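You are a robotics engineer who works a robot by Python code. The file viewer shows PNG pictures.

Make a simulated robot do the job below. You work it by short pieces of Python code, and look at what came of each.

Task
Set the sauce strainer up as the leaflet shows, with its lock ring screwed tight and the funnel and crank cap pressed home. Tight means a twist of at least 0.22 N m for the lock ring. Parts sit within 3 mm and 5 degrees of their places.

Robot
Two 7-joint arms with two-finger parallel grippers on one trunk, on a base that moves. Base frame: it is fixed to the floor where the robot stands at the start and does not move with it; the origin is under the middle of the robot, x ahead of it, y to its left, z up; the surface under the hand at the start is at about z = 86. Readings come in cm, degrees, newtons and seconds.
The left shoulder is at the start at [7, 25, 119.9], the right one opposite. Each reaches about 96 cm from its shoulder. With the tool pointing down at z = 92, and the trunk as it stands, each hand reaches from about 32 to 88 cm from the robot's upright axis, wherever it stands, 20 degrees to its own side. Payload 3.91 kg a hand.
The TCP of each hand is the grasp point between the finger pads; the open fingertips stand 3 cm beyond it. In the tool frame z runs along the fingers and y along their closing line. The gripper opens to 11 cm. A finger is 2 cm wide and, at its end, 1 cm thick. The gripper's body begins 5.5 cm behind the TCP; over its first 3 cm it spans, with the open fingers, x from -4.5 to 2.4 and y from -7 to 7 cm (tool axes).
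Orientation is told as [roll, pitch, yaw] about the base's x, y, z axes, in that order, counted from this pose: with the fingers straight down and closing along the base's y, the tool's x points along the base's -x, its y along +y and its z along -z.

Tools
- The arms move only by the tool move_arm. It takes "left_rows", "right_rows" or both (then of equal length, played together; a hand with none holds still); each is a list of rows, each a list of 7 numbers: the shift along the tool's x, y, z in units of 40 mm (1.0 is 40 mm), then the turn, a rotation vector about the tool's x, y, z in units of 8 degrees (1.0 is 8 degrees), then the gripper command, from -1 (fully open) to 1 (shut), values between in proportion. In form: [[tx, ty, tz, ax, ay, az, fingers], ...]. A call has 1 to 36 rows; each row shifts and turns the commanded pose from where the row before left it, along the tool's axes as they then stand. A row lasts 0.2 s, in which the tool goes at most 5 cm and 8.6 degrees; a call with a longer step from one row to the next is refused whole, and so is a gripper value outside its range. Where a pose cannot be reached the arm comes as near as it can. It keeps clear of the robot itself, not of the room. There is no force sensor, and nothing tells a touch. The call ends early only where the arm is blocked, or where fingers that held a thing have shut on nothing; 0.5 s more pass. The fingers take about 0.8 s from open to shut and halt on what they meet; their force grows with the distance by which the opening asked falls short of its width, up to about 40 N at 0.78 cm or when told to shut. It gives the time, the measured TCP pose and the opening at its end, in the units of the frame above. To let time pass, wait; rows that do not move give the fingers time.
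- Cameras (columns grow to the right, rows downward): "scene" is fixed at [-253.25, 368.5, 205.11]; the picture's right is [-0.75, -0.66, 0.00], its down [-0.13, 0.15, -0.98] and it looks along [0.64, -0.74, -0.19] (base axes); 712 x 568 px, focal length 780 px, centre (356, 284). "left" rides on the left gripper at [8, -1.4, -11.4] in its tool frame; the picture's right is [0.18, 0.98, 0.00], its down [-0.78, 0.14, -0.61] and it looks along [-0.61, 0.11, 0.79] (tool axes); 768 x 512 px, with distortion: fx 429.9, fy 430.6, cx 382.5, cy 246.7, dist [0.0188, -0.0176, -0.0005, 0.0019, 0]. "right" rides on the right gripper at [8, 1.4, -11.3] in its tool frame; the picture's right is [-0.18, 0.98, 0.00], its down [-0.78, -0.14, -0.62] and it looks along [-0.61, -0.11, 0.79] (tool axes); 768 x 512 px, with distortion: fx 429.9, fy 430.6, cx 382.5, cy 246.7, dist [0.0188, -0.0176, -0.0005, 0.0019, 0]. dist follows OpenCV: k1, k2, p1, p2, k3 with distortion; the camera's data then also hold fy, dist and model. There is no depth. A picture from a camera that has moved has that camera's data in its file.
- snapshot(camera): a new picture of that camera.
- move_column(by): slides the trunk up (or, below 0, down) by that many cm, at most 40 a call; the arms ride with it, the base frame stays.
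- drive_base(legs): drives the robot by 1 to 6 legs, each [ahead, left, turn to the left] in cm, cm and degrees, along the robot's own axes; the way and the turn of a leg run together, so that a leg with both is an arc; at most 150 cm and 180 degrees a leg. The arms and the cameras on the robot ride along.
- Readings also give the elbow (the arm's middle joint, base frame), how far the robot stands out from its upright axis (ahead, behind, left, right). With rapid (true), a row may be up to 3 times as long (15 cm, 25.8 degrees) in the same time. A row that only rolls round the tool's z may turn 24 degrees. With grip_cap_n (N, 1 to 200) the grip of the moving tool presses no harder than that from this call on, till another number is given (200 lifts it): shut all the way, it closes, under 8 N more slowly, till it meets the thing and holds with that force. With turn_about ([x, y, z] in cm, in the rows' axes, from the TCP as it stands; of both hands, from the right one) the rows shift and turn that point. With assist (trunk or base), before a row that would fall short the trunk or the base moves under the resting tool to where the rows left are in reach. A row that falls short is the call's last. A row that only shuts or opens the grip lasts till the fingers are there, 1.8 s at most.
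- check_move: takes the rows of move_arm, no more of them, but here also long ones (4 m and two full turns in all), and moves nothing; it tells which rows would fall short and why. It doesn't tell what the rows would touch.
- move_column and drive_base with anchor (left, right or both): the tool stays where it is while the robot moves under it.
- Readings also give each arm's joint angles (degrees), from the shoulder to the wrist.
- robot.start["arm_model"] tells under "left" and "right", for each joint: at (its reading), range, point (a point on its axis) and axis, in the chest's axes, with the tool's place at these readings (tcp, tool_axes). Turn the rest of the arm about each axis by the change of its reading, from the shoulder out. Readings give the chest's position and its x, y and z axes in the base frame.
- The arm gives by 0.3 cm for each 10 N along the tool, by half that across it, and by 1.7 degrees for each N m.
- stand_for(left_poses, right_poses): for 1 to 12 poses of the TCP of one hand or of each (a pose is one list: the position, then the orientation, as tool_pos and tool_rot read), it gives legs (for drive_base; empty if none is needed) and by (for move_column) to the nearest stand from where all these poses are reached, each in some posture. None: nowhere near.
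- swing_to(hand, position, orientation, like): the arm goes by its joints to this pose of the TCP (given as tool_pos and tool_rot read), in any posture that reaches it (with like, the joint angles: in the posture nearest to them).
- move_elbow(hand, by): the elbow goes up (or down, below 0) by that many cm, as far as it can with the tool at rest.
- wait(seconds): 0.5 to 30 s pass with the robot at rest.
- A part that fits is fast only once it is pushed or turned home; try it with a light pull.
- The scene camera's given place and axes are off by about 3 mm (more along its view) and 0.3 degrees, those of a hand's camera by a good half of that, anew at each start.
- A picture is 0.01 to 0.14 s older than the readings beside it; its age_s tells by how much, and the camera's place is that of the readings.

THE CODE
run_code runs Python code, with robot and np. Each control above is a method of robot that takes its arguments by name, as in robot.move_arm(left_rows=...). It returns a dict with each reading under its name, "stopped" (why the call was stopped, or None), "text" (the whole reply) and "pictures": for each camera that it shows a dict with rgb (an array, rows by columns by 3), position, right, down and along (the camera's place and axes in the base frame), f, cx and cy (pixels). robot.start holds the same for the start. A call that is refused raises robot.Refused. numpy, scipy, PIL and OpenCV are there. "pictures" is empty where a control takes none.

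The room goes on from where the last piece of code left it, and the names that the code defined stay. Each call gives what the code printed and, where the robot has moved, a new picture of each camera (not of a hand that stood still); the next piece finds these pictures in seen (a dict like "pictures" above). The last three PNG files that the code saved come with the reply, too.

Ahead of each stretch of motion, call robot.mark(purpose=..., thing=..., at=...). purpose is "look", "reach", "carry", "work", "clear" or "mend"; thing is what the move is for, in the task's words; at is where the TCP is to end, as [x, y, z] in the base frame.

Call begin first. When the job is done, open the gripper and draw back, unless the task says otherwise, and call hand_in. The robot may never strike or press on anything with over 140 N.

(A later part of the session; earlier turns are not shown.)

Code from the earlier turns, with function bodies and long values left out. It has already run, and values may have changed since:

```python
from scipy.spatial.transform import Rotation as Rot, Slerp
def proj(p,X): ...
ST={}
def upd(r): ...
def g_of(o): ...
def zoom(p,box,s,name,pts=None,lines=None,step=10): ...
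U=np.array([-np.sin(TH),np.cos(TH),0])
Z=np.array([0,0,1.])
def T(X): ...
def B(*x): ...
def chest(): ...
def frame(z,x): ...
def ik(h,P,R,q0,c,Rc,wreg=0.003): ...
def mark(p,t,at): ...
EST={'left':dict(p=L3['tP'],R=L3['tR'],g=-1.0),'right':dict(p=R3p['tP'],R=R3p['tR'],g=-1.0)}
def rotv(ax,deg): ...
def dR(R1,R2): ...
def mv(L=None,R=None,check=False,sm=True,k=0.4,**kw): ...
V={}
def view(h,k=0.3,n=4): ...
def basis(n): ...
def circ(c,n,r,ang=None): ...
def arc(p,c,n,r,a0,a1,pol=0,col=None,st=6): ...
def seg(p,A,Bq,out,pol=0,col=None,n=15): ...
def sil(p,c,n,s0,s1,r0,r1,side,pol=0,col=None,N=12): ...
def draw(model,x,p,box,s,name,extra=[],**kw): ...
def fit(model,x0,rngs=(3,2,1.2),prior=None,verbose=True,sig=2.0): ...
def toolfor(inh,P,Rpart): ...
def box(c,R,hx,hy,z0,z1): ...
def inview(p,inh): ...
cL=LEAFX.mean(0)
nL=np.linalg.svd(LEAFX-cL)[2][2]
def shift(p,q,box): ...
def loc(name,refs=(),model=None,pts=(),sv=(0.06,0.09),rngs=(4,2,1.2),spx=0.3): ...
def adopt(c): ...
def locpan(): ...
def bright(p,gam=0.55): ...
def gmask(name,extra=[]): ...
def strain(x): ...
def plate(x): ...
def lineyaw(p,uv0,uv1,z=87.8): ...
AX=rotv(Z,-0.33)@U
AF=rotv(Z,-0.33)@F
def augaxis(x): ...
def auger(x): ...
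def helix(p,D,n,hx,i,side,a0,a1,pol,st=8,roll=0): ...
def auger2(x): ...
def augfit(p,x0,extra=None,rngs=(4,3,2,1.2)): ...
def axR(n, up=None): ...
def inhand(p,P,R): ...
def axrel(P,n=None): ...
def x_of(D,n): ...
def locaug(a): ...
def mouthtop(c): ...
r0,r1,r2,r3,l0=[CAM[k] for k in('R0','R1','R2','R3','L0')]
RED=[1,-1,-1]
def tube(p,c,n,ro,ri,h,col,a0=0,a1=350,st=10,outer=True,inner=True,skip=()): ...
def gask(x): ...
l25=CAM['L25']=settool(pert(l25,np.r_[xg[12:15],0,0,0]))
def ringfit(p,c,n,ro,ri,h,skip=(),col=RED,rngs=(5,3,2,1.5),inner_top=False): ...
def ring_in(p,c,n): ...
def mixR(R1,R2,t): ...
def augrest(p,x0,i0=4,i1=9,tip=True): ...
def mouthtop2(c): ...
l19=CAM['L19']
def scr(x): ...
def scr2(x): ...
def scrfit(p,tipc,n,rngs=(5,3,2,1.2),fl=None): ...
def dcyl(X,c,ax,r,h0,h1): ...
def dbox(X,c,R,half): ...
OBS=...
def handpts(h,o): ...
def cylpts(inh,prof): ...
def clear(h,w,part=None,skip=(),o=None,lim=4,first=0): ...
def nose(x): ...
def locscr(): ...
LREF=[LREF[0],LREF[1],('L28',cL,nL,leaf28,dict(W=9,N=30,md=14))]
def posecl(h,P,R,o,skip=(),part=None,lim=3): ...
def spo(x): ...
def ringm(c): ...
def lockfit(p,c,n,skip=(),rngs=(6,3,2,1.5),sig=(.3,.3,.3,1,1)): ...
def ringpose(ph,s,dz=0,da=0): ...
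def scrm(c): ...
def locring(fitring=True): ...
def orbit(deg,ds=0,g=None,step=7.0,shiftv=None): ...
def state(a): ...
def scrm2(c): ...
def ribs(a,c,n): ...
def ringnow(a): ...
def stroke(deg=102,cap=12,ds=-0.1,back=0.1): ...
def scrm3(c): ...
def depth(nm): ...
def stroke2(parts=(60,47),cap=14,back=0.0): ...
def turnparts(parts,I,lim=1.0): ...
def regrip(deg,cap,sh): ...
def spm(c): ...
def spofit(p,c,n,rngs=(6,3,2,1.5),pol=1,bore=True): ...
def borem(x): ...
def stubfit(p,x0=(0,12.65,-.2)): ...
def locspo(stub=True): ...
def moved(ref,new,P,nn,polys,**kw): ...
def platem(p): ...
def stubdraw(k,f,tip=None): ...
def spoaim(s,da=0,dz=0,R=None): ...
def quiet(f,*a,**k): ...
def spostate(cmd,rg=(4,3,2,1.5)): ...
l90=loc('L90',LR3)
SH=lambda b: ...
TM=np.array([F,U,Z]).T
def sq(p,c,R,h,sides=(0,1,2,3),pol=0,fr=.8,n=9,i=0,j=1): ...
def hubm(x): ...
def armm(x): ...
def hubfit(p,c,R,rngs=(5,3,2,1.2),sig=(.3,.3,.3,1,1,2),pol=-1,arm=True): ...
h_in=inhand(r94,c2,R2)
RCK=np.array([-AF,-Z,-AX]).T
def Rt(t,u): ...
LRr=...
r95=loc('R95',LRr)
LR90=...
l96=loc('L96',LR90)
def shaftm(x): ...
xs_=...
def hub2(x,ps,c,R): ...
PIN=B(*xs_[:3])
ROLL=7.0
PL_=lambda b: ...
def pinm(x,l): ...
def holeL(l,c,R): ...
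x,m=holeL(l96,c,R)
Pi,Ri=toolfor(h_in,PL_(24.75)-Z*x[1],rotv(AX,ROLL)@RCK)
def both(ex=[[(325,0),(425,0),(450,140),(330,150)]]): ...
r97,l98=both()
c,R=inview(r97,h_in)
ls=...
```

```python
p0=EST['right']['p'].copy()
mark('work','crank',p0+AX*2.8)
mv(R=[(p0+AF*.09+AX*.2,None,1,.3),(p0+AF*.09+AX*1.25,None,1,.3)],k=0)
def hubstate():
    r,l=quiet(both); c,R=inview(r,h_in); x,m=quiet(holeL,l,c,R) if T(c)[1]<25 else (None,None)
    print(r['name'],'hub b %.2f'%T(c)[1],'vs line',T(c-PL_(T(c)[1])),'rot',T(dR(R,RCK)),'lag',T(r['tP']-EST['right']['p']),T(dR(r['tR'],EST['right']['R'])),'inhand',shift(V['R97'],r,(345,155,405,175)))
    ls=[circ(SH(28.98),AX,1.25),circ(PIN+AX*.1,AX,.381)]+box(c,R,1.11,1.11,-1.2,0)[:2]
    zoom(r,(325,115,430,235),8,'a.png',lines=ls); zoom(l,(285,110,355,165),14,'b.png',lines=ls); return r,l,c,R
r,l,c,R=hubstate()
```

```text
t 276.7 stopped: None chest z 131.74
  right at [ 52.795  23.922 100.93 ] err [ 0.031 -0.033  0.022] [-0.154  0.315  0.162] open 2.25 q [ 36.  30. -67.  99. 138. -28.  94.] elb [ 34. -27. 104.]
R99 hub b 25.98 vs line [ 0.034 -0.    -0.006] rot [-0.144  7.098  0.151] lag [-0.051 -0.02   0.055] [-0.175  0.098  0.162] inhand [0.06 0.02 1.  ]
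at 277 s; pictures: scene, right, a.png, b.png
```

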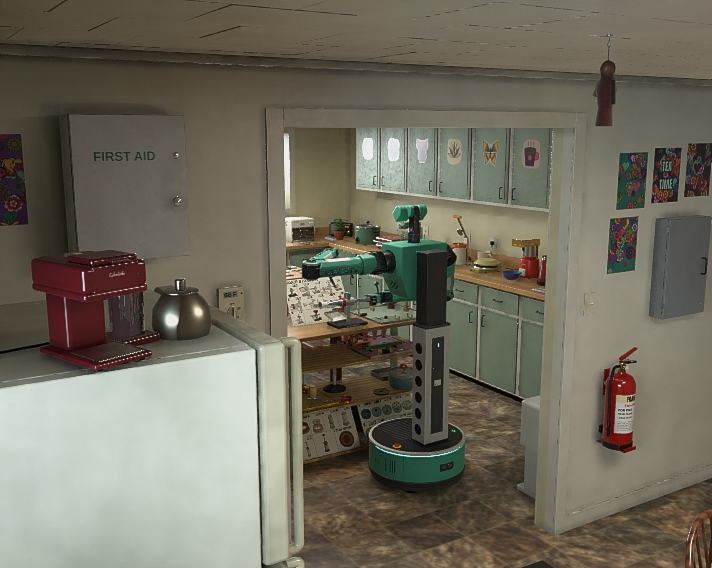

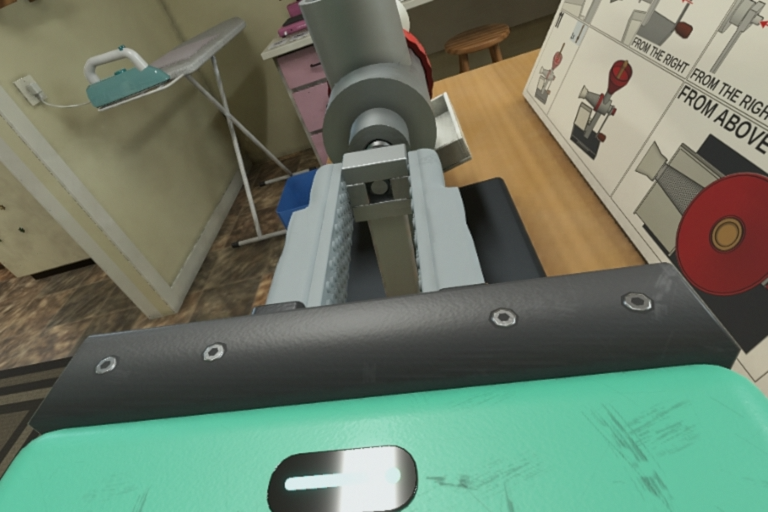

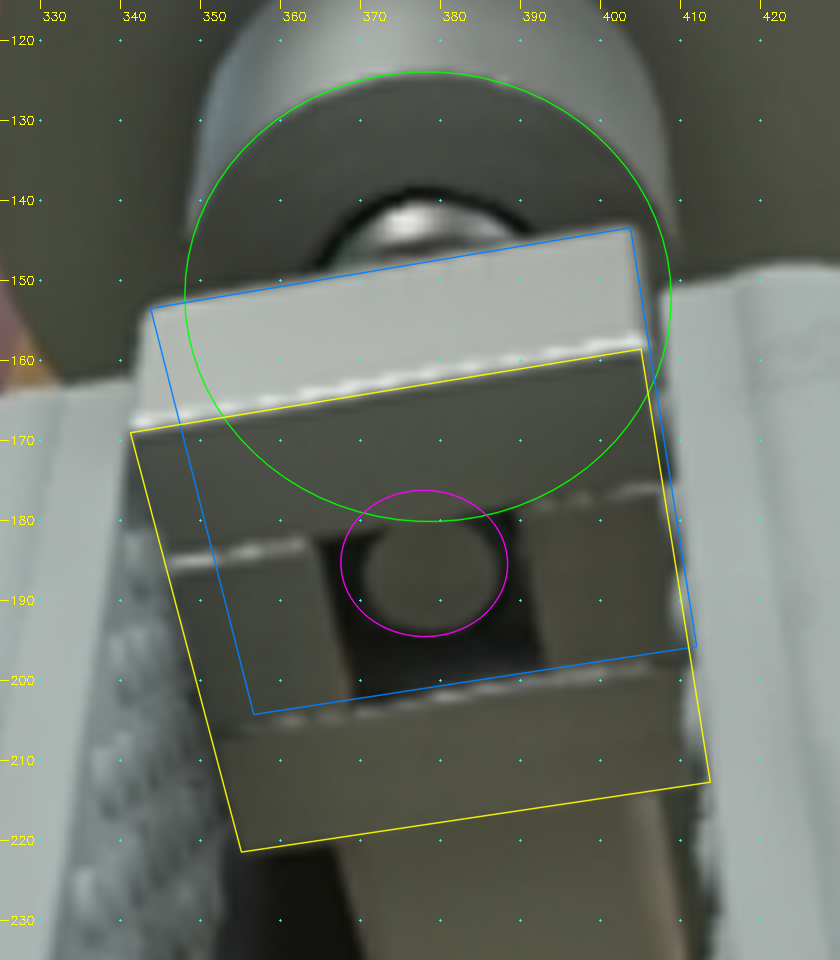

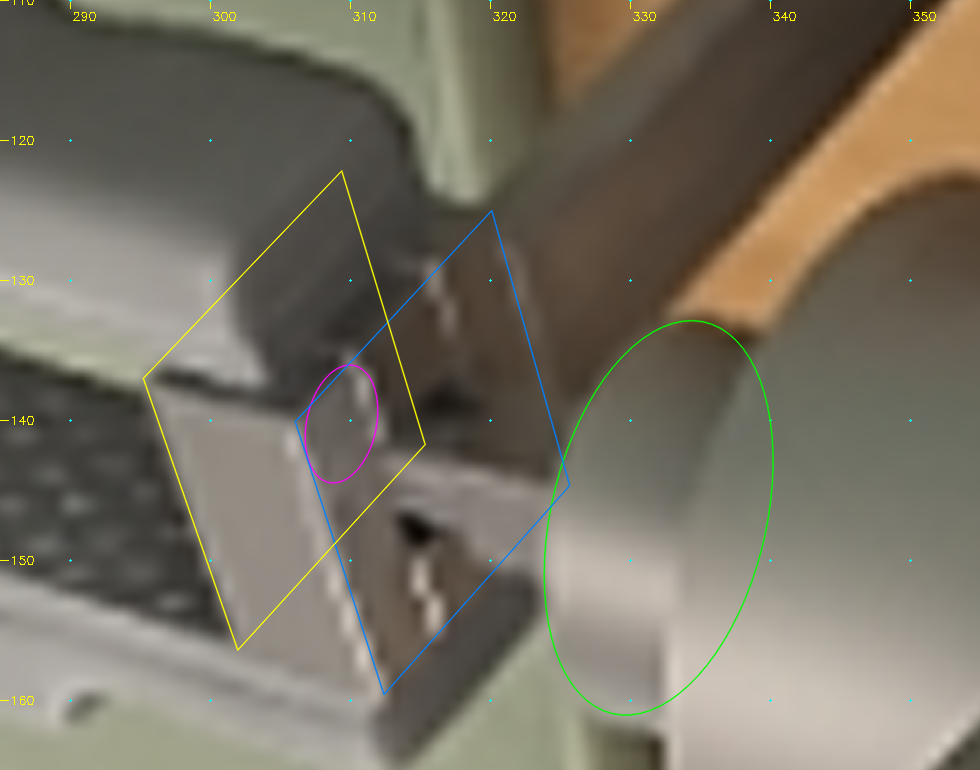

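```python
p0=EST['right']['p'].copy()
mv(R=[(p0-AF*.01+AX*.9,None,1,.25)],k=0); r,l,c,R=hubstate()
if T(c)[1]>26.75:
    mv(R=[(p0-AF*.01+AX*1.9,None,1,.25)],k=0); r,l,c,R=hubstate()
```

```text
t 278.1 stopped: None chest z 131.74
  right at [ 52.682  24.788 101.04 ] err [-0.077 -0.067  0.132] [-0.129  0.215  0.16 ] open 2.25 q [ 37.  29. -68.  99. 137. -28.  94.] elb [ 34. -26. 104.]
R101 hub b 26.89 vs line [-0.006  0.    -0.06 ] rot [-0.13   7.067  0.157] lag [-0.08  -0.011  0.   ] [-0.16   0.067  0.167] inhand [0.1  0.02 1.  ]
t 279.4 stopped: None chest z 131.74
  right at [ 52.726  25.587 101.06 ] err [-0.038 -0.268  0.152] [-0.076  0.414  0.057] open 2.25 q [ 37.  28. -68.  98. 137. -27.  94.] elb [ 34. -26. 103.]
R103 hub b 27.75 vs line [-0.022  0.    -0.025] rot [-0.077  7.072  0.116] lag [-0.098 -0.152  0.034] [-0.11   0.073  0.123] inhand [0.06 0.01 1.  ]
at 279 s; pictures: scene, right, a.png, b.png
```

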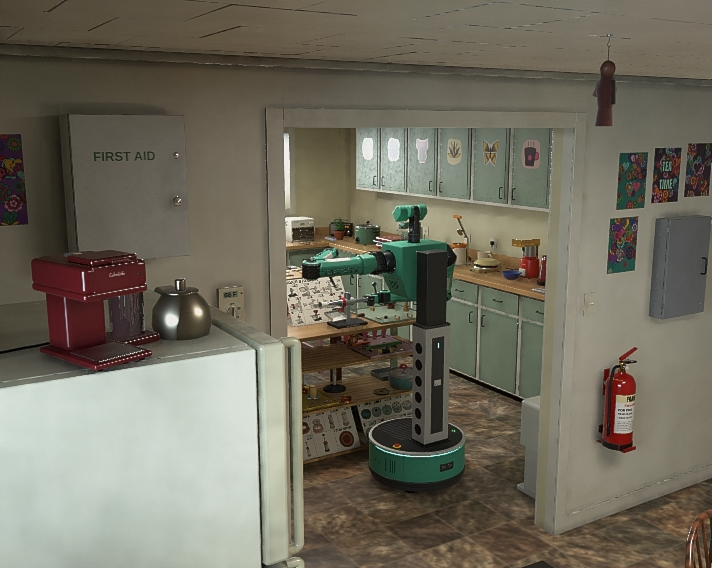

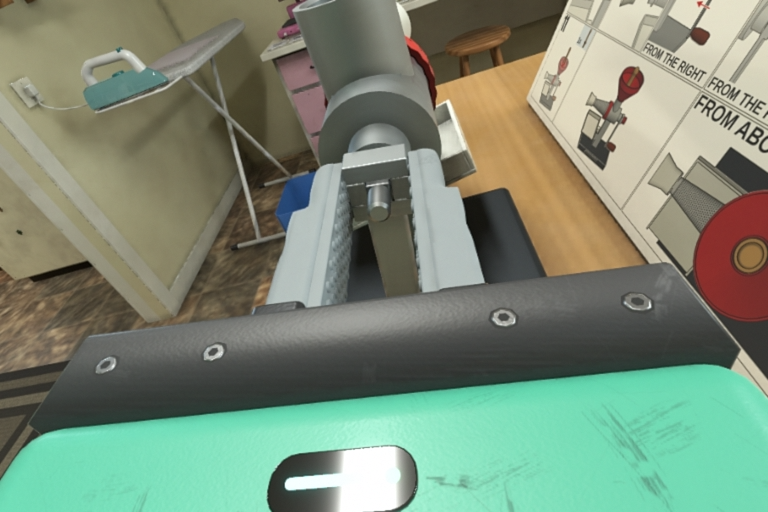

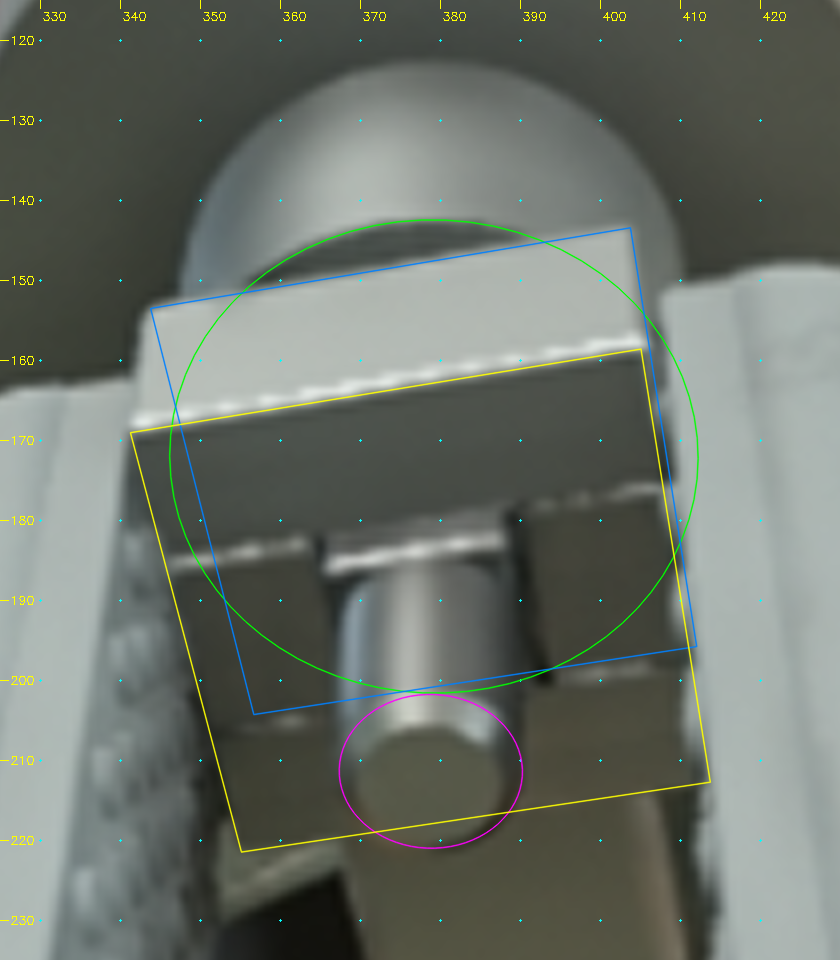

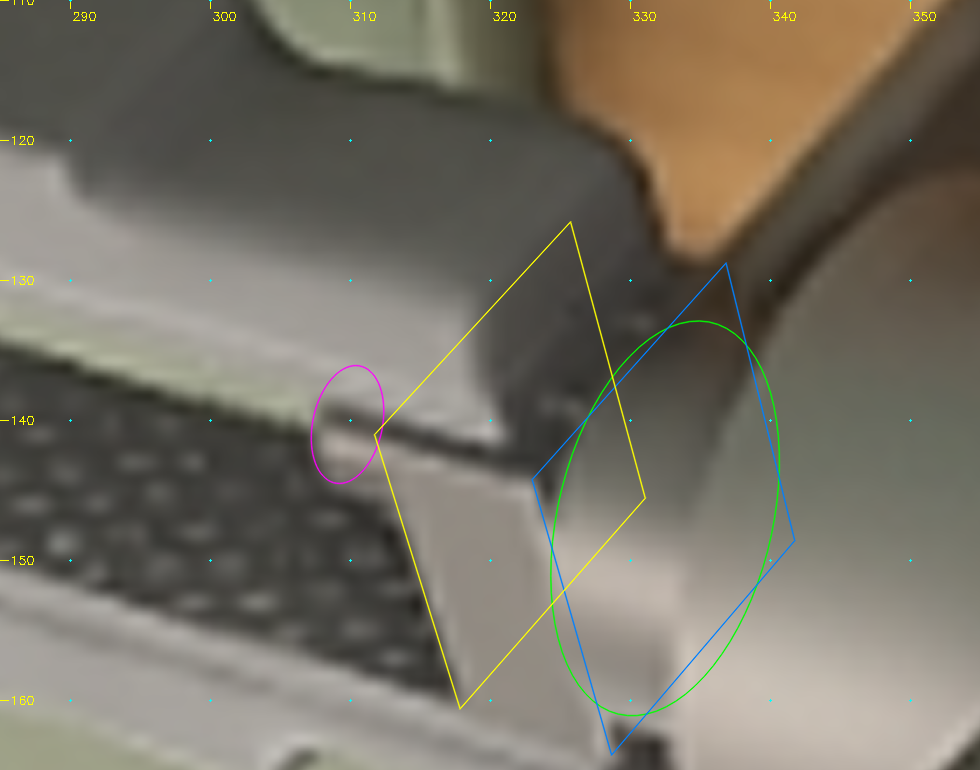

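```python
def sqroll(r,x0):
    def m(x):
        R=rotv(AX,x[0])@RCK; s=PIN+AX*x[1]; up=-R[:,1]; ex=R[:,0]
        return [seg(r,s+up*.35-ex*.3,s+up*.35+ex*.3,up,1,n=14),seg(r,s+AX*x[2]+up*.4-ex*.3,s+AX*x[2]+up*.4+ex*.3,AX,-1,n=14)]
    x=quiet(fit,m,[x0,1.2,.1],rngs=(2,1.5,1),sig=np.array([8,.3,.1])); print(' square roll',x); return x[0]
sqroll(r,7)
p7=EST['right']['p']-AX*.1-AF*.02; R7=EST['right']['R'].copy(); h7=p7+R7@h_in[0]
def crk_to(a,v=2.0):
    R=rotv(AX,a-7)@R7; return quiet(mv,R=[(h7-R@h_in[0],R,1,1,v)],k=0)
crk_to(4.5); r,l,c,R=hubstate(); s=sqroll(r,6)
if T(dR(R,RCK))[1]<5.2:
    crk_to(0.5); r,l,c,R=hubstate(); s=sqroll(r,5)
```

```text
square roll [6.777 1.264 0.05 ]
R105 hub b 27.74 vs line [-0.053  0.    -0.013] rot [-0.16   4.629  0.053] lag [-0.112 -0.057  0.048] [-0.184  0.129  0.06 ] inhand [ 0.01 -0.01  1.  ]
 square roll [7.364 1.267 0.05 ]
R107 hub b 27.73 vs line [-0.082  0.    -0.026] rot [ 0.012  0.831 -0.152] lag [-0.148 -0.067  0.028] [ 0.008  0.331 -0.152] inhand [0.11 0.   1.  ]
 square roll [6.024 1.235 0.049]
at 281 s; pictures: scene, right, a.png, b.png
```

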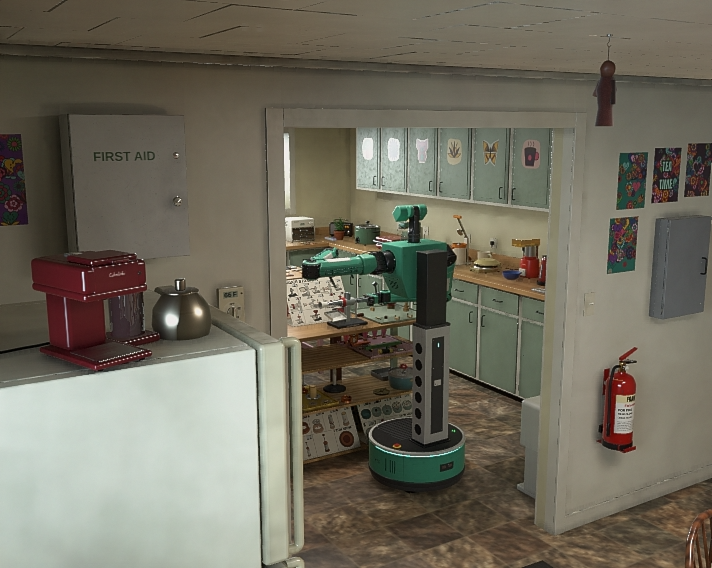

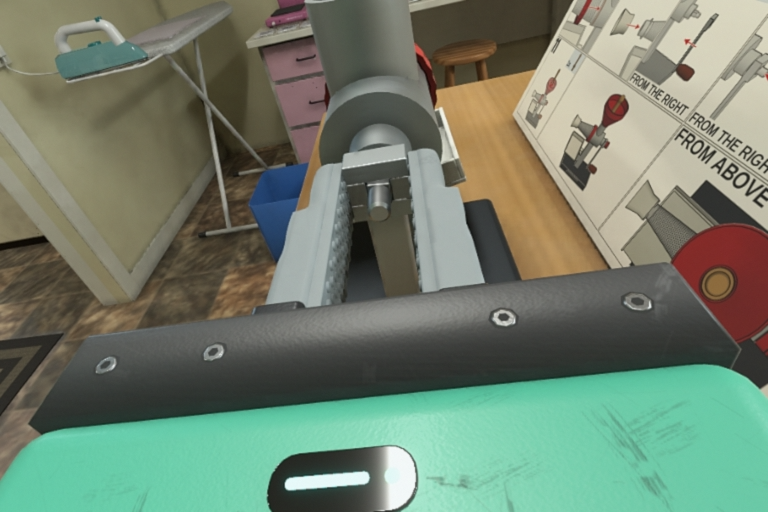

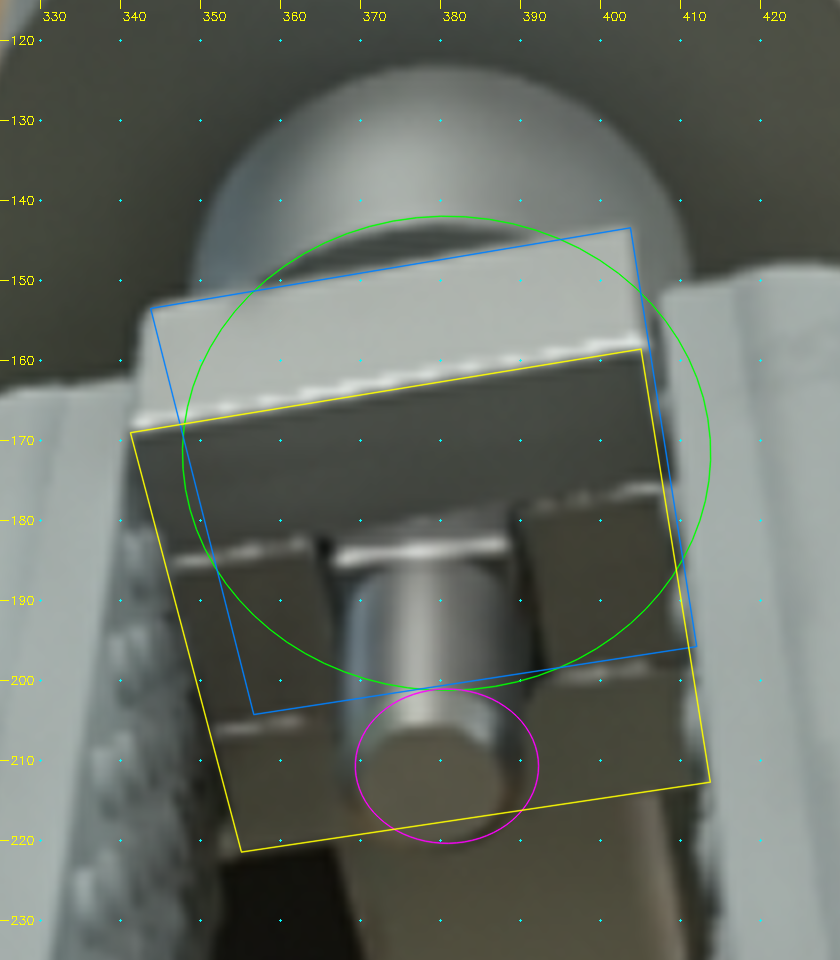

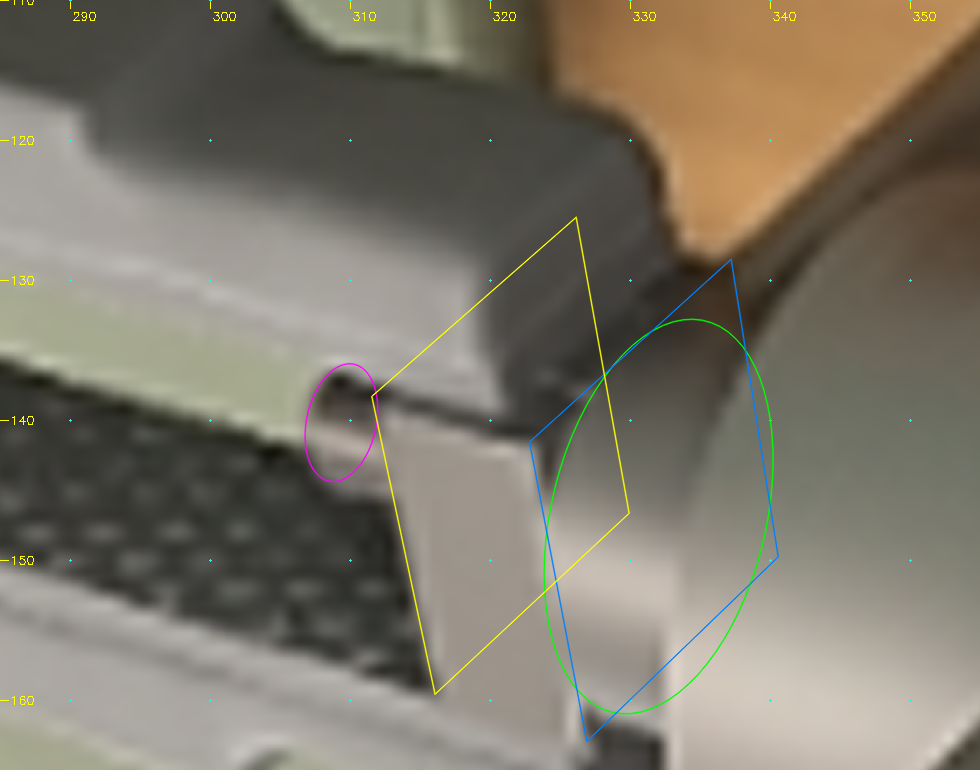

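```python
h7=h7+AF*.05
crk_to(-2.0); r,l,c,R=hubstate(); s=sqroll(r,4); a_=T(dR(R,RCK))[1]
if a_<-1.3 and s<5:
    crk_to(-2.0-s); r,l,c,R=hubstate(); s=sqroll(r,0)
```

```text
R109 hub b 27.73 vs line [-0.071  0.    -0.038] rot [-0.048 -1.89   0.022] lag [-0.181 -0.069  0.018] [-0.037  0.11   0.022] inhand [ 0.04 -0.01  1.  ]
 square roll [3.527 1.211 0.052]
R111 hub b 27.72 vs line [-0.014  0.    -0.038] rot [-0.042 -5.241  0.139] lag [-0.12  -0.081  0.017] [-0.016  0.287  0.138] inhand [0.19 0.02 1.  ]
 square roll [-0.341  1.207  0.051]
at 283 s; pictures: scene, right, a.png, b.png
```

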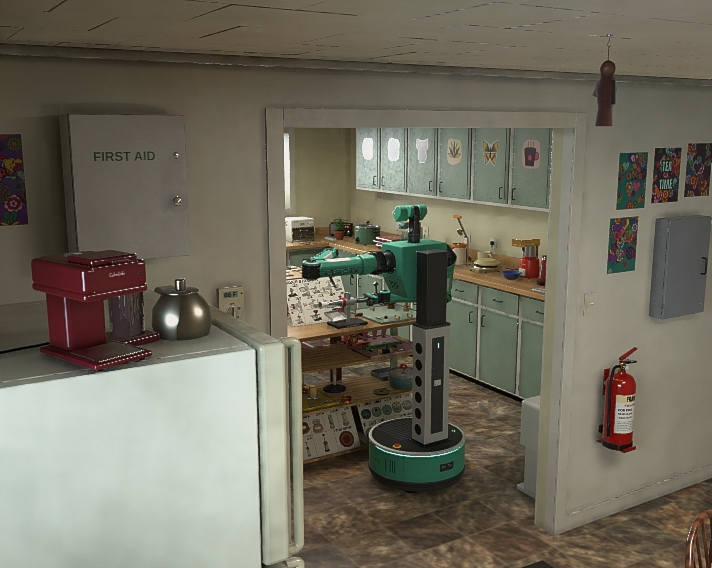

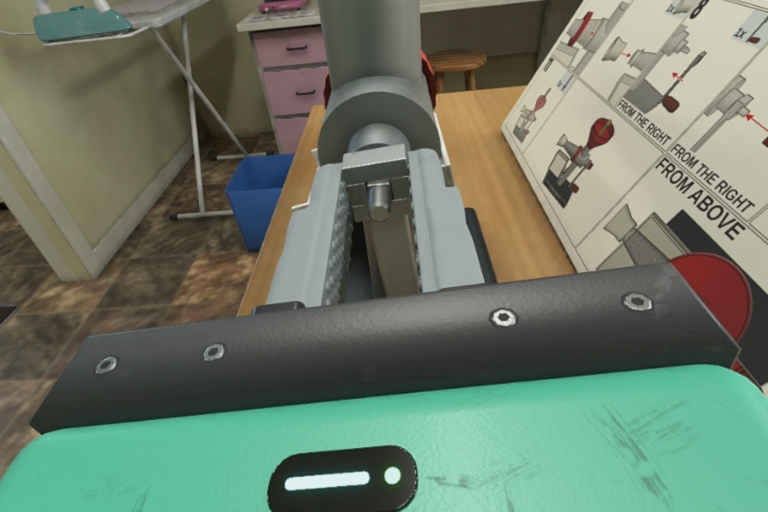

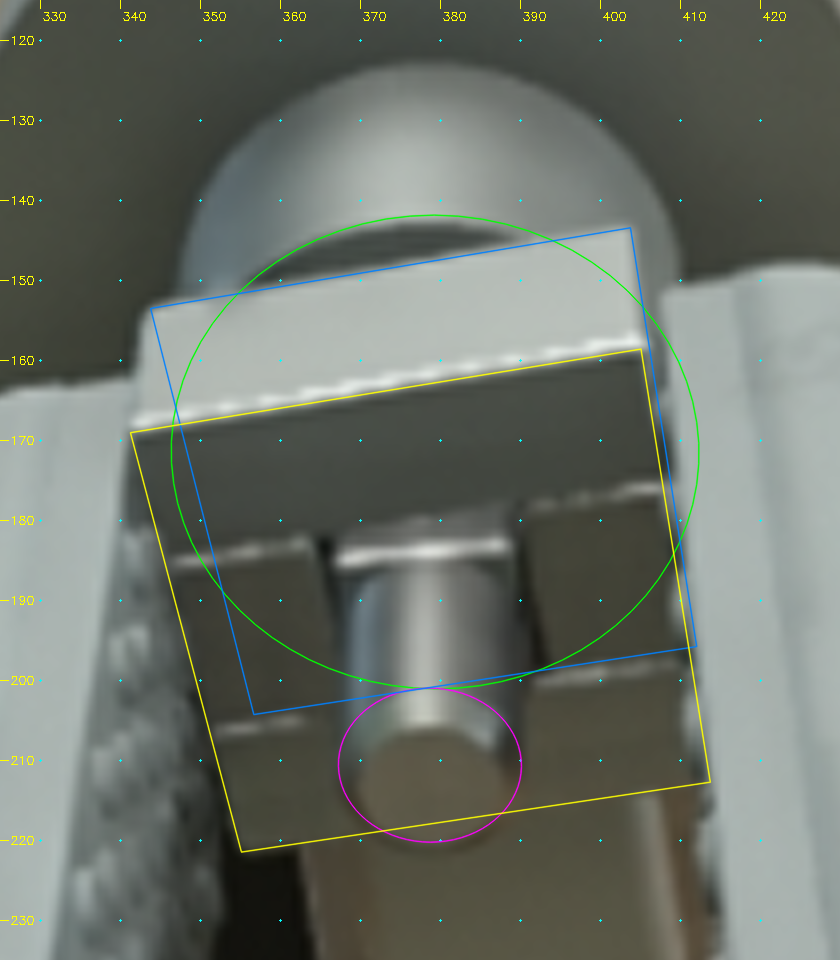

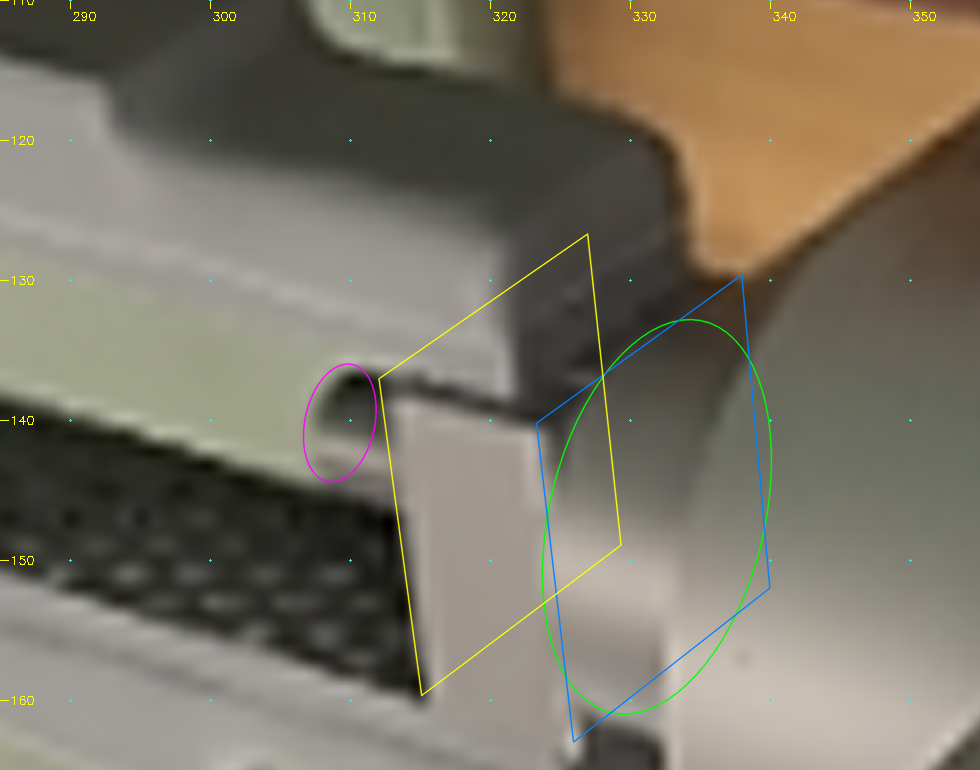

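```python
crk_to(-0.1,2.7); r,l,c,R=hubstate(); s=sqroll(r,0); HUBS=c.copy()
mark('clear','crank',EST['right']['p']-AX*5)
mv(R=[(None,None,g_of(4.2))],k=0,sm=False)
r,l=quiet(both); c2,R2,m,x=hubfit(r,c,R,rngs=(3,2,1.2),sig=(.3,.3,.3,3,3,3),pol=0,arm=False)
zoom(r,(325,115,430,305),5,'a.png',lines=box(c,R,1.11,1.11,-1.2,0)[:2]+box(c+R@[0,6,-.8],R,.72,5,0,0)[:1]); zoom(l,(280,60,380,165),9,'b.png',lines=box(c,R,1.11,1.11,-1.2,0)[:2]+box(c+R@[0,6,-.8],R,.72,5,0,0)[:1])
def capm(x):
    c=B(x[0],x[1],x[2]); o=[arc(l19,c,Z,x[3],-170,-10,-1,RED,st=10),arc(r1,c,Z,x[3],-40,140,-1,RED,st=15),arc(l90,c,Z,x[3],-140,20,-1,RED,st=15),arc(l25,c,Z,x[3],-110,30,-1,RED,st=10)]
    for p in(l19,l90): o+=[sil(p,c,Z,-1.1,-.3,x[3],x[3],sd,-1,RED,N=6) for sd in(1,-1)]
    return o
xc=fit(capm,[52.3,6.0,88.3,1.15],rngs=(7,4,2,1.2))
c=B(*xc[:3]); draw(capm,xc,l19,(615,0,768,110),7,'c.png',extra=[circ(B(xc[0],xc[1],86.55),Z,xc[3])])
```

```text
R113 hub b 27.72 vs line [-0.042  0.    -0.048] rot [ 0.044 -0.345  0.053] lag [-0.15  -0.076  0.005] [ 0.045 -0.245  0.053] inhand [0.15 0.01 1.  ]
 square roll [-0.773  1.2    0.05 ]
t 285.4 stopped: None chest z 131.74
  right at [ 52.642  25.823 100.93 ] err [-0.157  0.068  0.018] [0.092 0.461 0.144] open 4.22 q [ 36.  27. -66.  98. 134. -28.  89.] elb [ 33. -25. 103.]
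fit [-0.013 -0.012  0.141  1.23   0.59   0.883] 
 sd [0.009 0.039 0.066 1.067 1.067 0.428] 
  [(7, -0.03, 0.12), (3, -0.3, 0.3), (9, -0.05, 0.05), (4, 0.14, 0.14), (2, -0.37, 0.62), (6, 0.55, 0.55), (6, 0.08, 0.13)]
fit [53.023  5.683 88.154  1.087] 
 sd [0.006 0.008 0.008 0.005] 
  [(15, -0.07, 0.34), (13, -0.05, 0.06), (11, -0.13, 0.14), (9, -0.15, 0.64), (6, 0.06, 0.18), 0, (6, -0.04, 0.04), (5, 0.3, 0.3)]
at 285 s; pictures: scene, right, a.png, b.png, c.png
```

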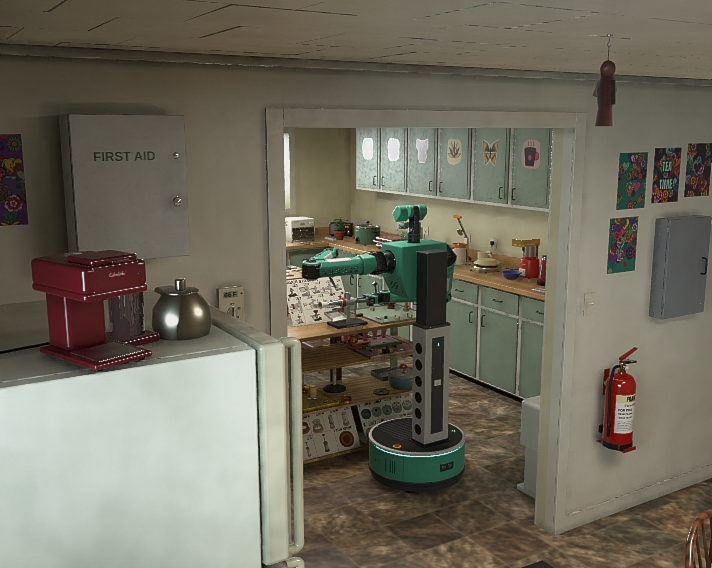

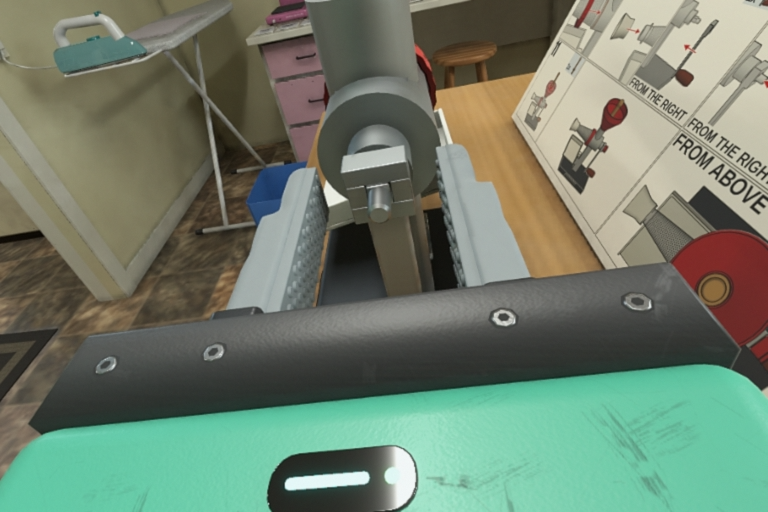

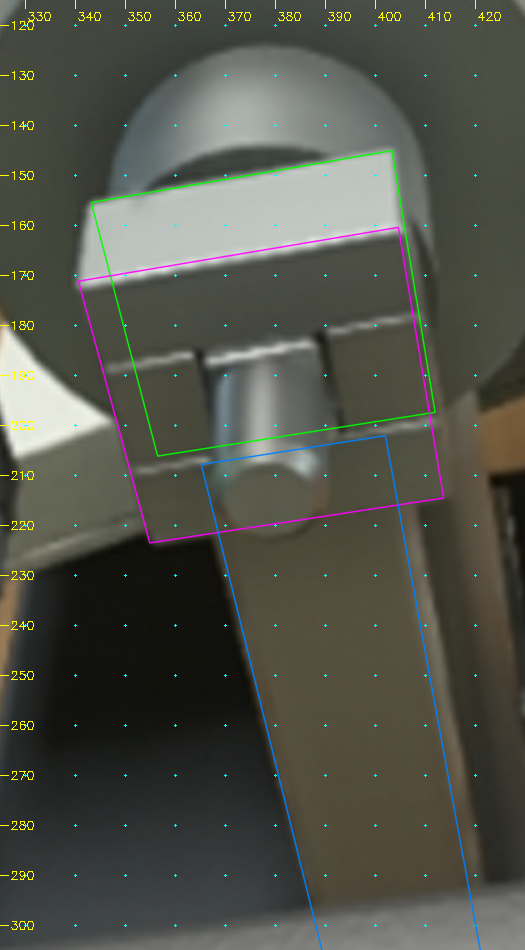

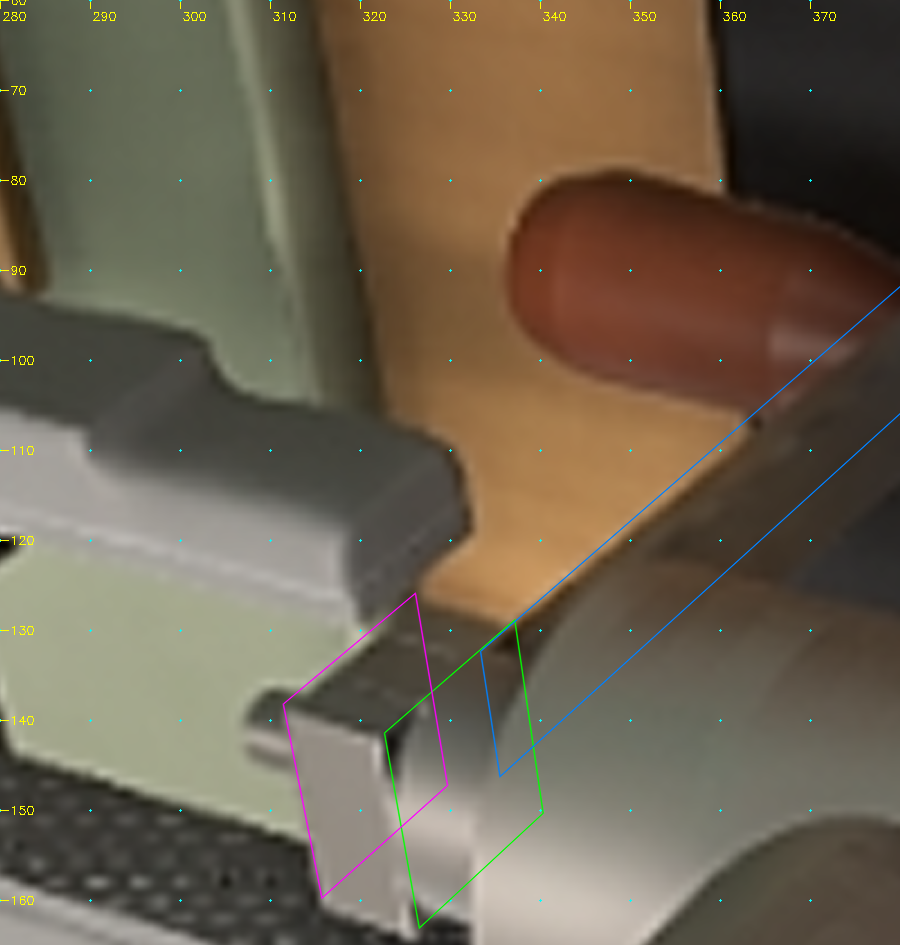

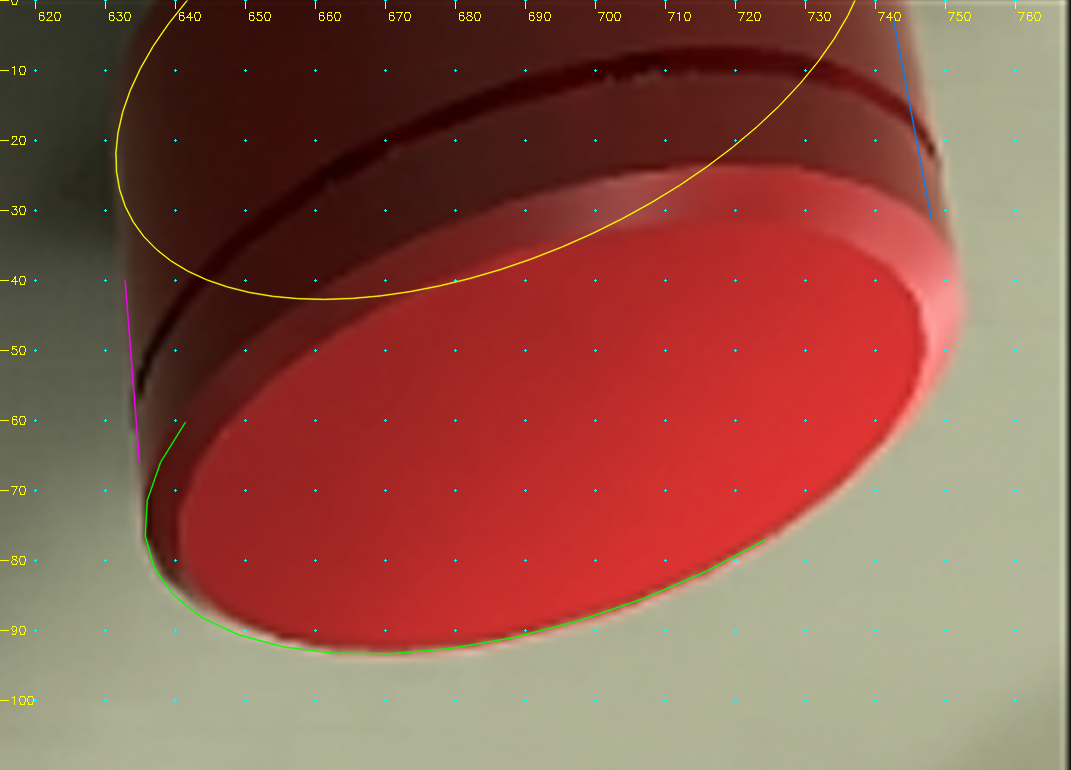

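```python
r115,l116=r,l
CAPT=B(xc[0],xc[1],88.22); Rc_=frame(-Z,U); Pc=B(xc[0],xc[1],89.95)
OBS['cap']=lambda X:dcyl(X,CAPT,Z,1.1,-1.7,0)
OBS['crank']=lambda X:np.minimum(dbox(X,B(52.67,28.35,96),TM,np.array([1.1,.6,6.2])),dcyl(X,B(52.67,28.5,91),U,1.15,-5.6,0))
p0=EST['right']['p']; R_0=EST['right']['R']
w=[(p0-AX*4.5,None,None,1.6),(B(52.9,13,99.5),mixR(R_0,Rc_,.45),None),(Pc+Z*5.5+U*1,mixR(R_0,Rc_,.95),None),(Pc+Z*3,Rc_,None,1.5)]
clear('right',w,first=3); t=mv(R=w,check=True)
q=ST['right']['q']; cC,RcC=chest()
for wp in w[1:]+[(Pc,Rc_)]:
    q,e,el=ik('right',wp[0],wp[1],q,cC,RcC,wreg=.05); print(q.round(),round(e,2),T(el).round())
t2=mv(R=w+[(Pc,Rc_,None)],check=True)
if 'every row' in t and 'every row' in t2:
    mark('reach','crank cap',Pc); mv(R=w,k=.6); r117=view('right')
    def capfit(p,c,R,rngs=(6,3,2,1.2),sig=(.3,.3,.1,.01,.01)):
        def pose(x): return c+R@x[:3],R@Rot.from_rotvec(np.radians([x[3],x[4],0])).as_matrix()
        def m(x):
            cc,RR=pose(x); return [arc(p,cc,RR[:,2],1.0,0,350,0,st=10)]
        x=fit(m,np.zeros(5),rngs=rngs,sig=np.array(sig)); return pose(x)+(m,x)
    q=proj(r117,CAPT)[0].astype(int); zoom(r117,(q[0]-70,q[1]-60,q[0]+70,q[1]+60),7,'a.png',lines=[circ(CAPT,Z,1.0),circ(CAPT-Z*.1,Z,1.1),circ(CAPT-Z*1.68,Z,1.1)])
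```

```text
20 rows; near: {('hand', 'shaft'): (2.3, 3, [0.0, -2.1, 3.0]), ('hand', 'table'): (3.5, 19, [-1.0, 2.1, 3.0]), ('hand', 'cap'): (2.0, 19, [0.0, 2.1, 3.0]), ('hand', 'cradle'): (3.4, 19, [-1.0, -3.1, 3.0]), ('hand', 'crank'): (3.5, 3, [1.0, -2.1, 3.0])}
20 rows: every row is in reach
[ 52.  44. -74. 112.  87. -45. 145.] 0.02 [ 36. -35. 114.]
[ 65.  36. -87. 111.  68. -82. 166.] 0.01 [ 42. -30. 118.]
[ 63.  35. -88. 109.  65. -84. 166.] 0.0 [ 42. -29. 117.]
[ 60.  34. -88. 106.  62. -83. 164.] 0.0 [ 41. -29. 115.]
21 rows: every row is in reach
t 289.8 stopped: None chest z 131.85
  right at [52.982  5.766 92.99 ] err [-0.04   0.084  0.04 ] [-0.   0.2  0.2] open 4.22 q [  84.   32. -114.  109.   75.  -66.  173.] elb [ 47. -28. 128.]
view R117 tcp [52.987  5.796 93.031]
at 290 s; pictures: scene, right, a.png
```

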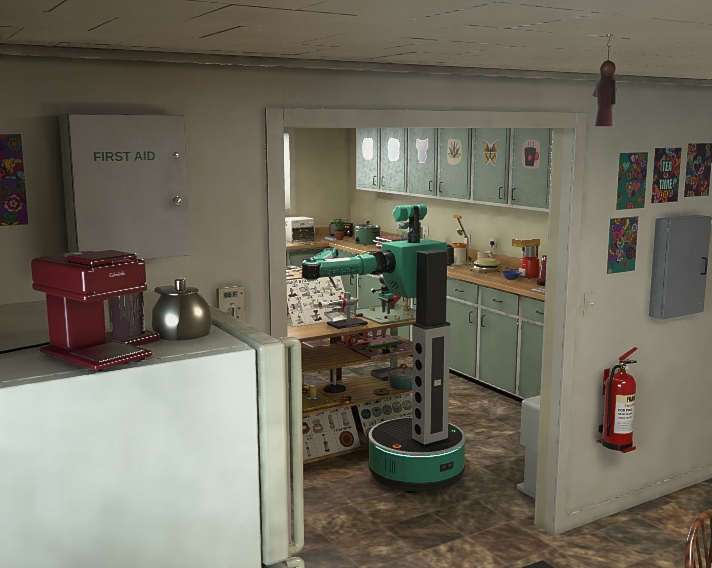

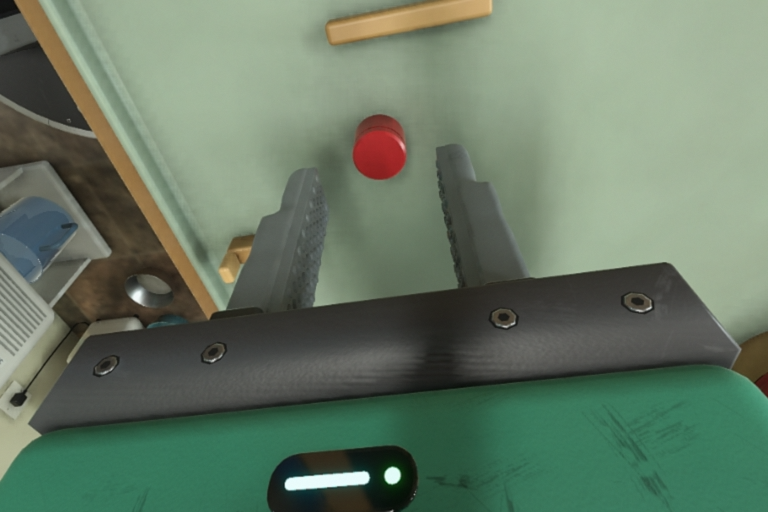

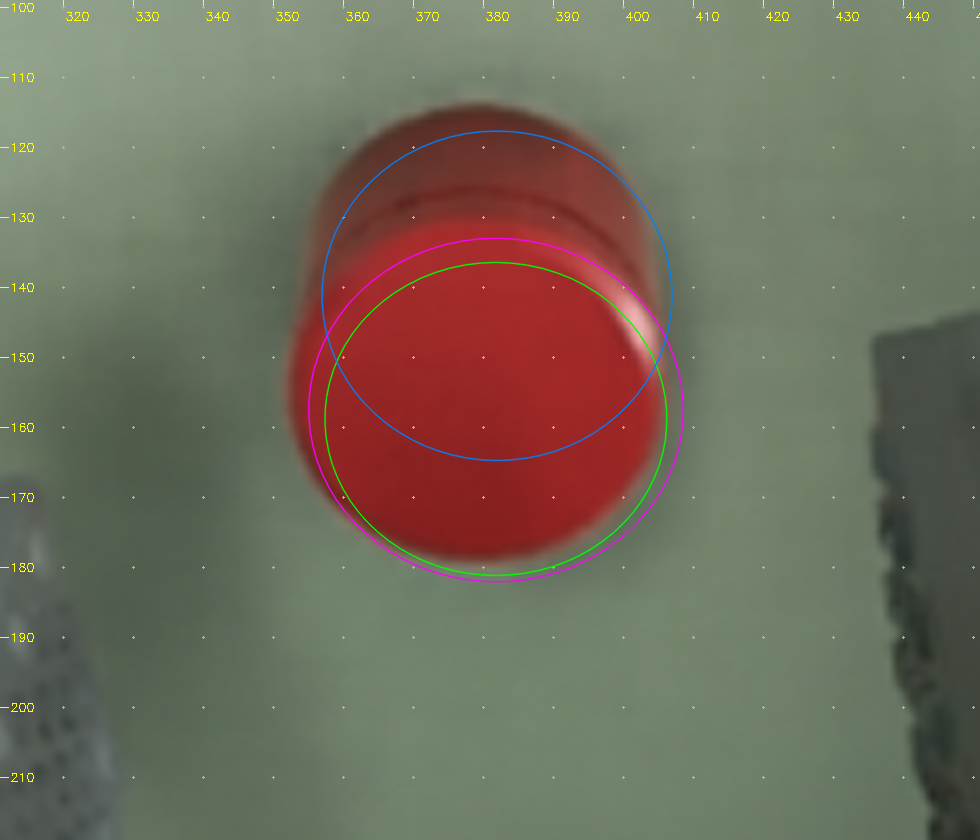

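```python
def capfit(p,c,R,rngs=(6,3,2,1.2),sig=(.3,.3,.1,.01,.01,.1),half=75,H=1.7):
    def pose(x): return c+R@x[:3],R@Rot.from_rotvec(np.radians([x[3],x[4],0])).as_matrix()
    def m(x):
        cc,RR=pose(x); n=RR[:,2]; e1,e2=basis(n); v=p['position']-c; md=round(np.degrees(np.arctan2(v@basis(R[:,2])[1],v@basis(R[:,2])[0])))
        return [arc(p,cc-n*.1,n,1.1,md+180-half,md+180+half,-1,RED,st=7.5),arc(p,cc-n*(H+x[5]),n,1.1,md-half,md+half,-1,RED,st=7.5)]
    x=fit(m,np.zeros(6),rngs=rngs,sig=np.array(sig)); return pose(x)+(m,x)
c,R,m,x=capfit(r117,CAPT,TM); print(T(c))
adopt(r117); Rc2=Rc_@rotv([0,0,1],-5); Pc=c+Z*1.73+Rc2[:,1]*.04
mv(R=[(Pc,Rc2,None,1.2)],k=.3); r118=view('right'); c1,R1,m,x=capfit(r118,c,TM); print(T(c1),inhand(r118,c1,R1)[0])
if abs(inhand(r118,c1,R1)[0][1])<.25 and abs(inhand(r118,c1,R1)[0][0])<.35:
    mv(R=[(None,None,1)],k=0,sm=False); r119=view('right',k=0); c2,R2,m,x=capfit(r119,c1,TM,half=60); c_in=inhand(r119,c2,R2); print(c_in)
    q=proj(r119,c2)[0].astype(int); draw(m,x,r119,(q[0]-70,q[1]-70,q[0]+70,q[1]+50),7,'a.png')
```

```text
fit [-0.099  0.126 -0.047  0.     0.     0.059] 
 sd [0.008 0.037 0.066 0.01  0.01  0.039] 
  [(21, -0.01, 0.05), (21, -0.02, 0.06)]
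[52.924  5.809 88.173]
t 291.3 stopped: None chest z 131.84
  right at [53.024  5.664 89.9  ] err [ 0.061 -0.148 -0.003] [0.073 0.308 0.   ] open 4.22 q [  81.   30. -115.  107.   73.  -64.  168.] elb [ 47. -27. 126.]
view R118 tcp [52.946  5.646 89.902]
fit [ 0.042 -0.199 -0.017 -0.     0.     0.084] 
 sd [0.006 0.041 0.057 0.01  0.01  0.036] 
  [(21, -0.05, 0.05), (21, -0.05, 0.07)]
[52.966  5.609 88.156] [-0.042  0.025  1.746]
t 291.8 stopped: None chest z 131.84
  right at [52.884  5.746 89.86 ] err [-0.064  0.02  -0.043] [-0.091  0.249 -0.037] open 2.04 q [  81.   30. -115.  106.   73.  -64.  168.] elb [ 47. -27. 126.]
view R119 tcp [52.903  5.743 89.871]
fit [-0.11   0.058  0.031  0.    -0.     0.086] 
 sd [0.007 0.05  0.07  0.01  0.01  0.041] 
  [(17, -0.04, 0.05), (17, -0.03, 0.04)]
(array([-0.072, -0.042,  1.683]), array([[-0.089,  0.996,  0.   ],
       [ 0.996,  0.089, -0.007],
       [-0.007, -0.   , -1.   ]]))
at 292 s; pictures: scene, right, a.png
```

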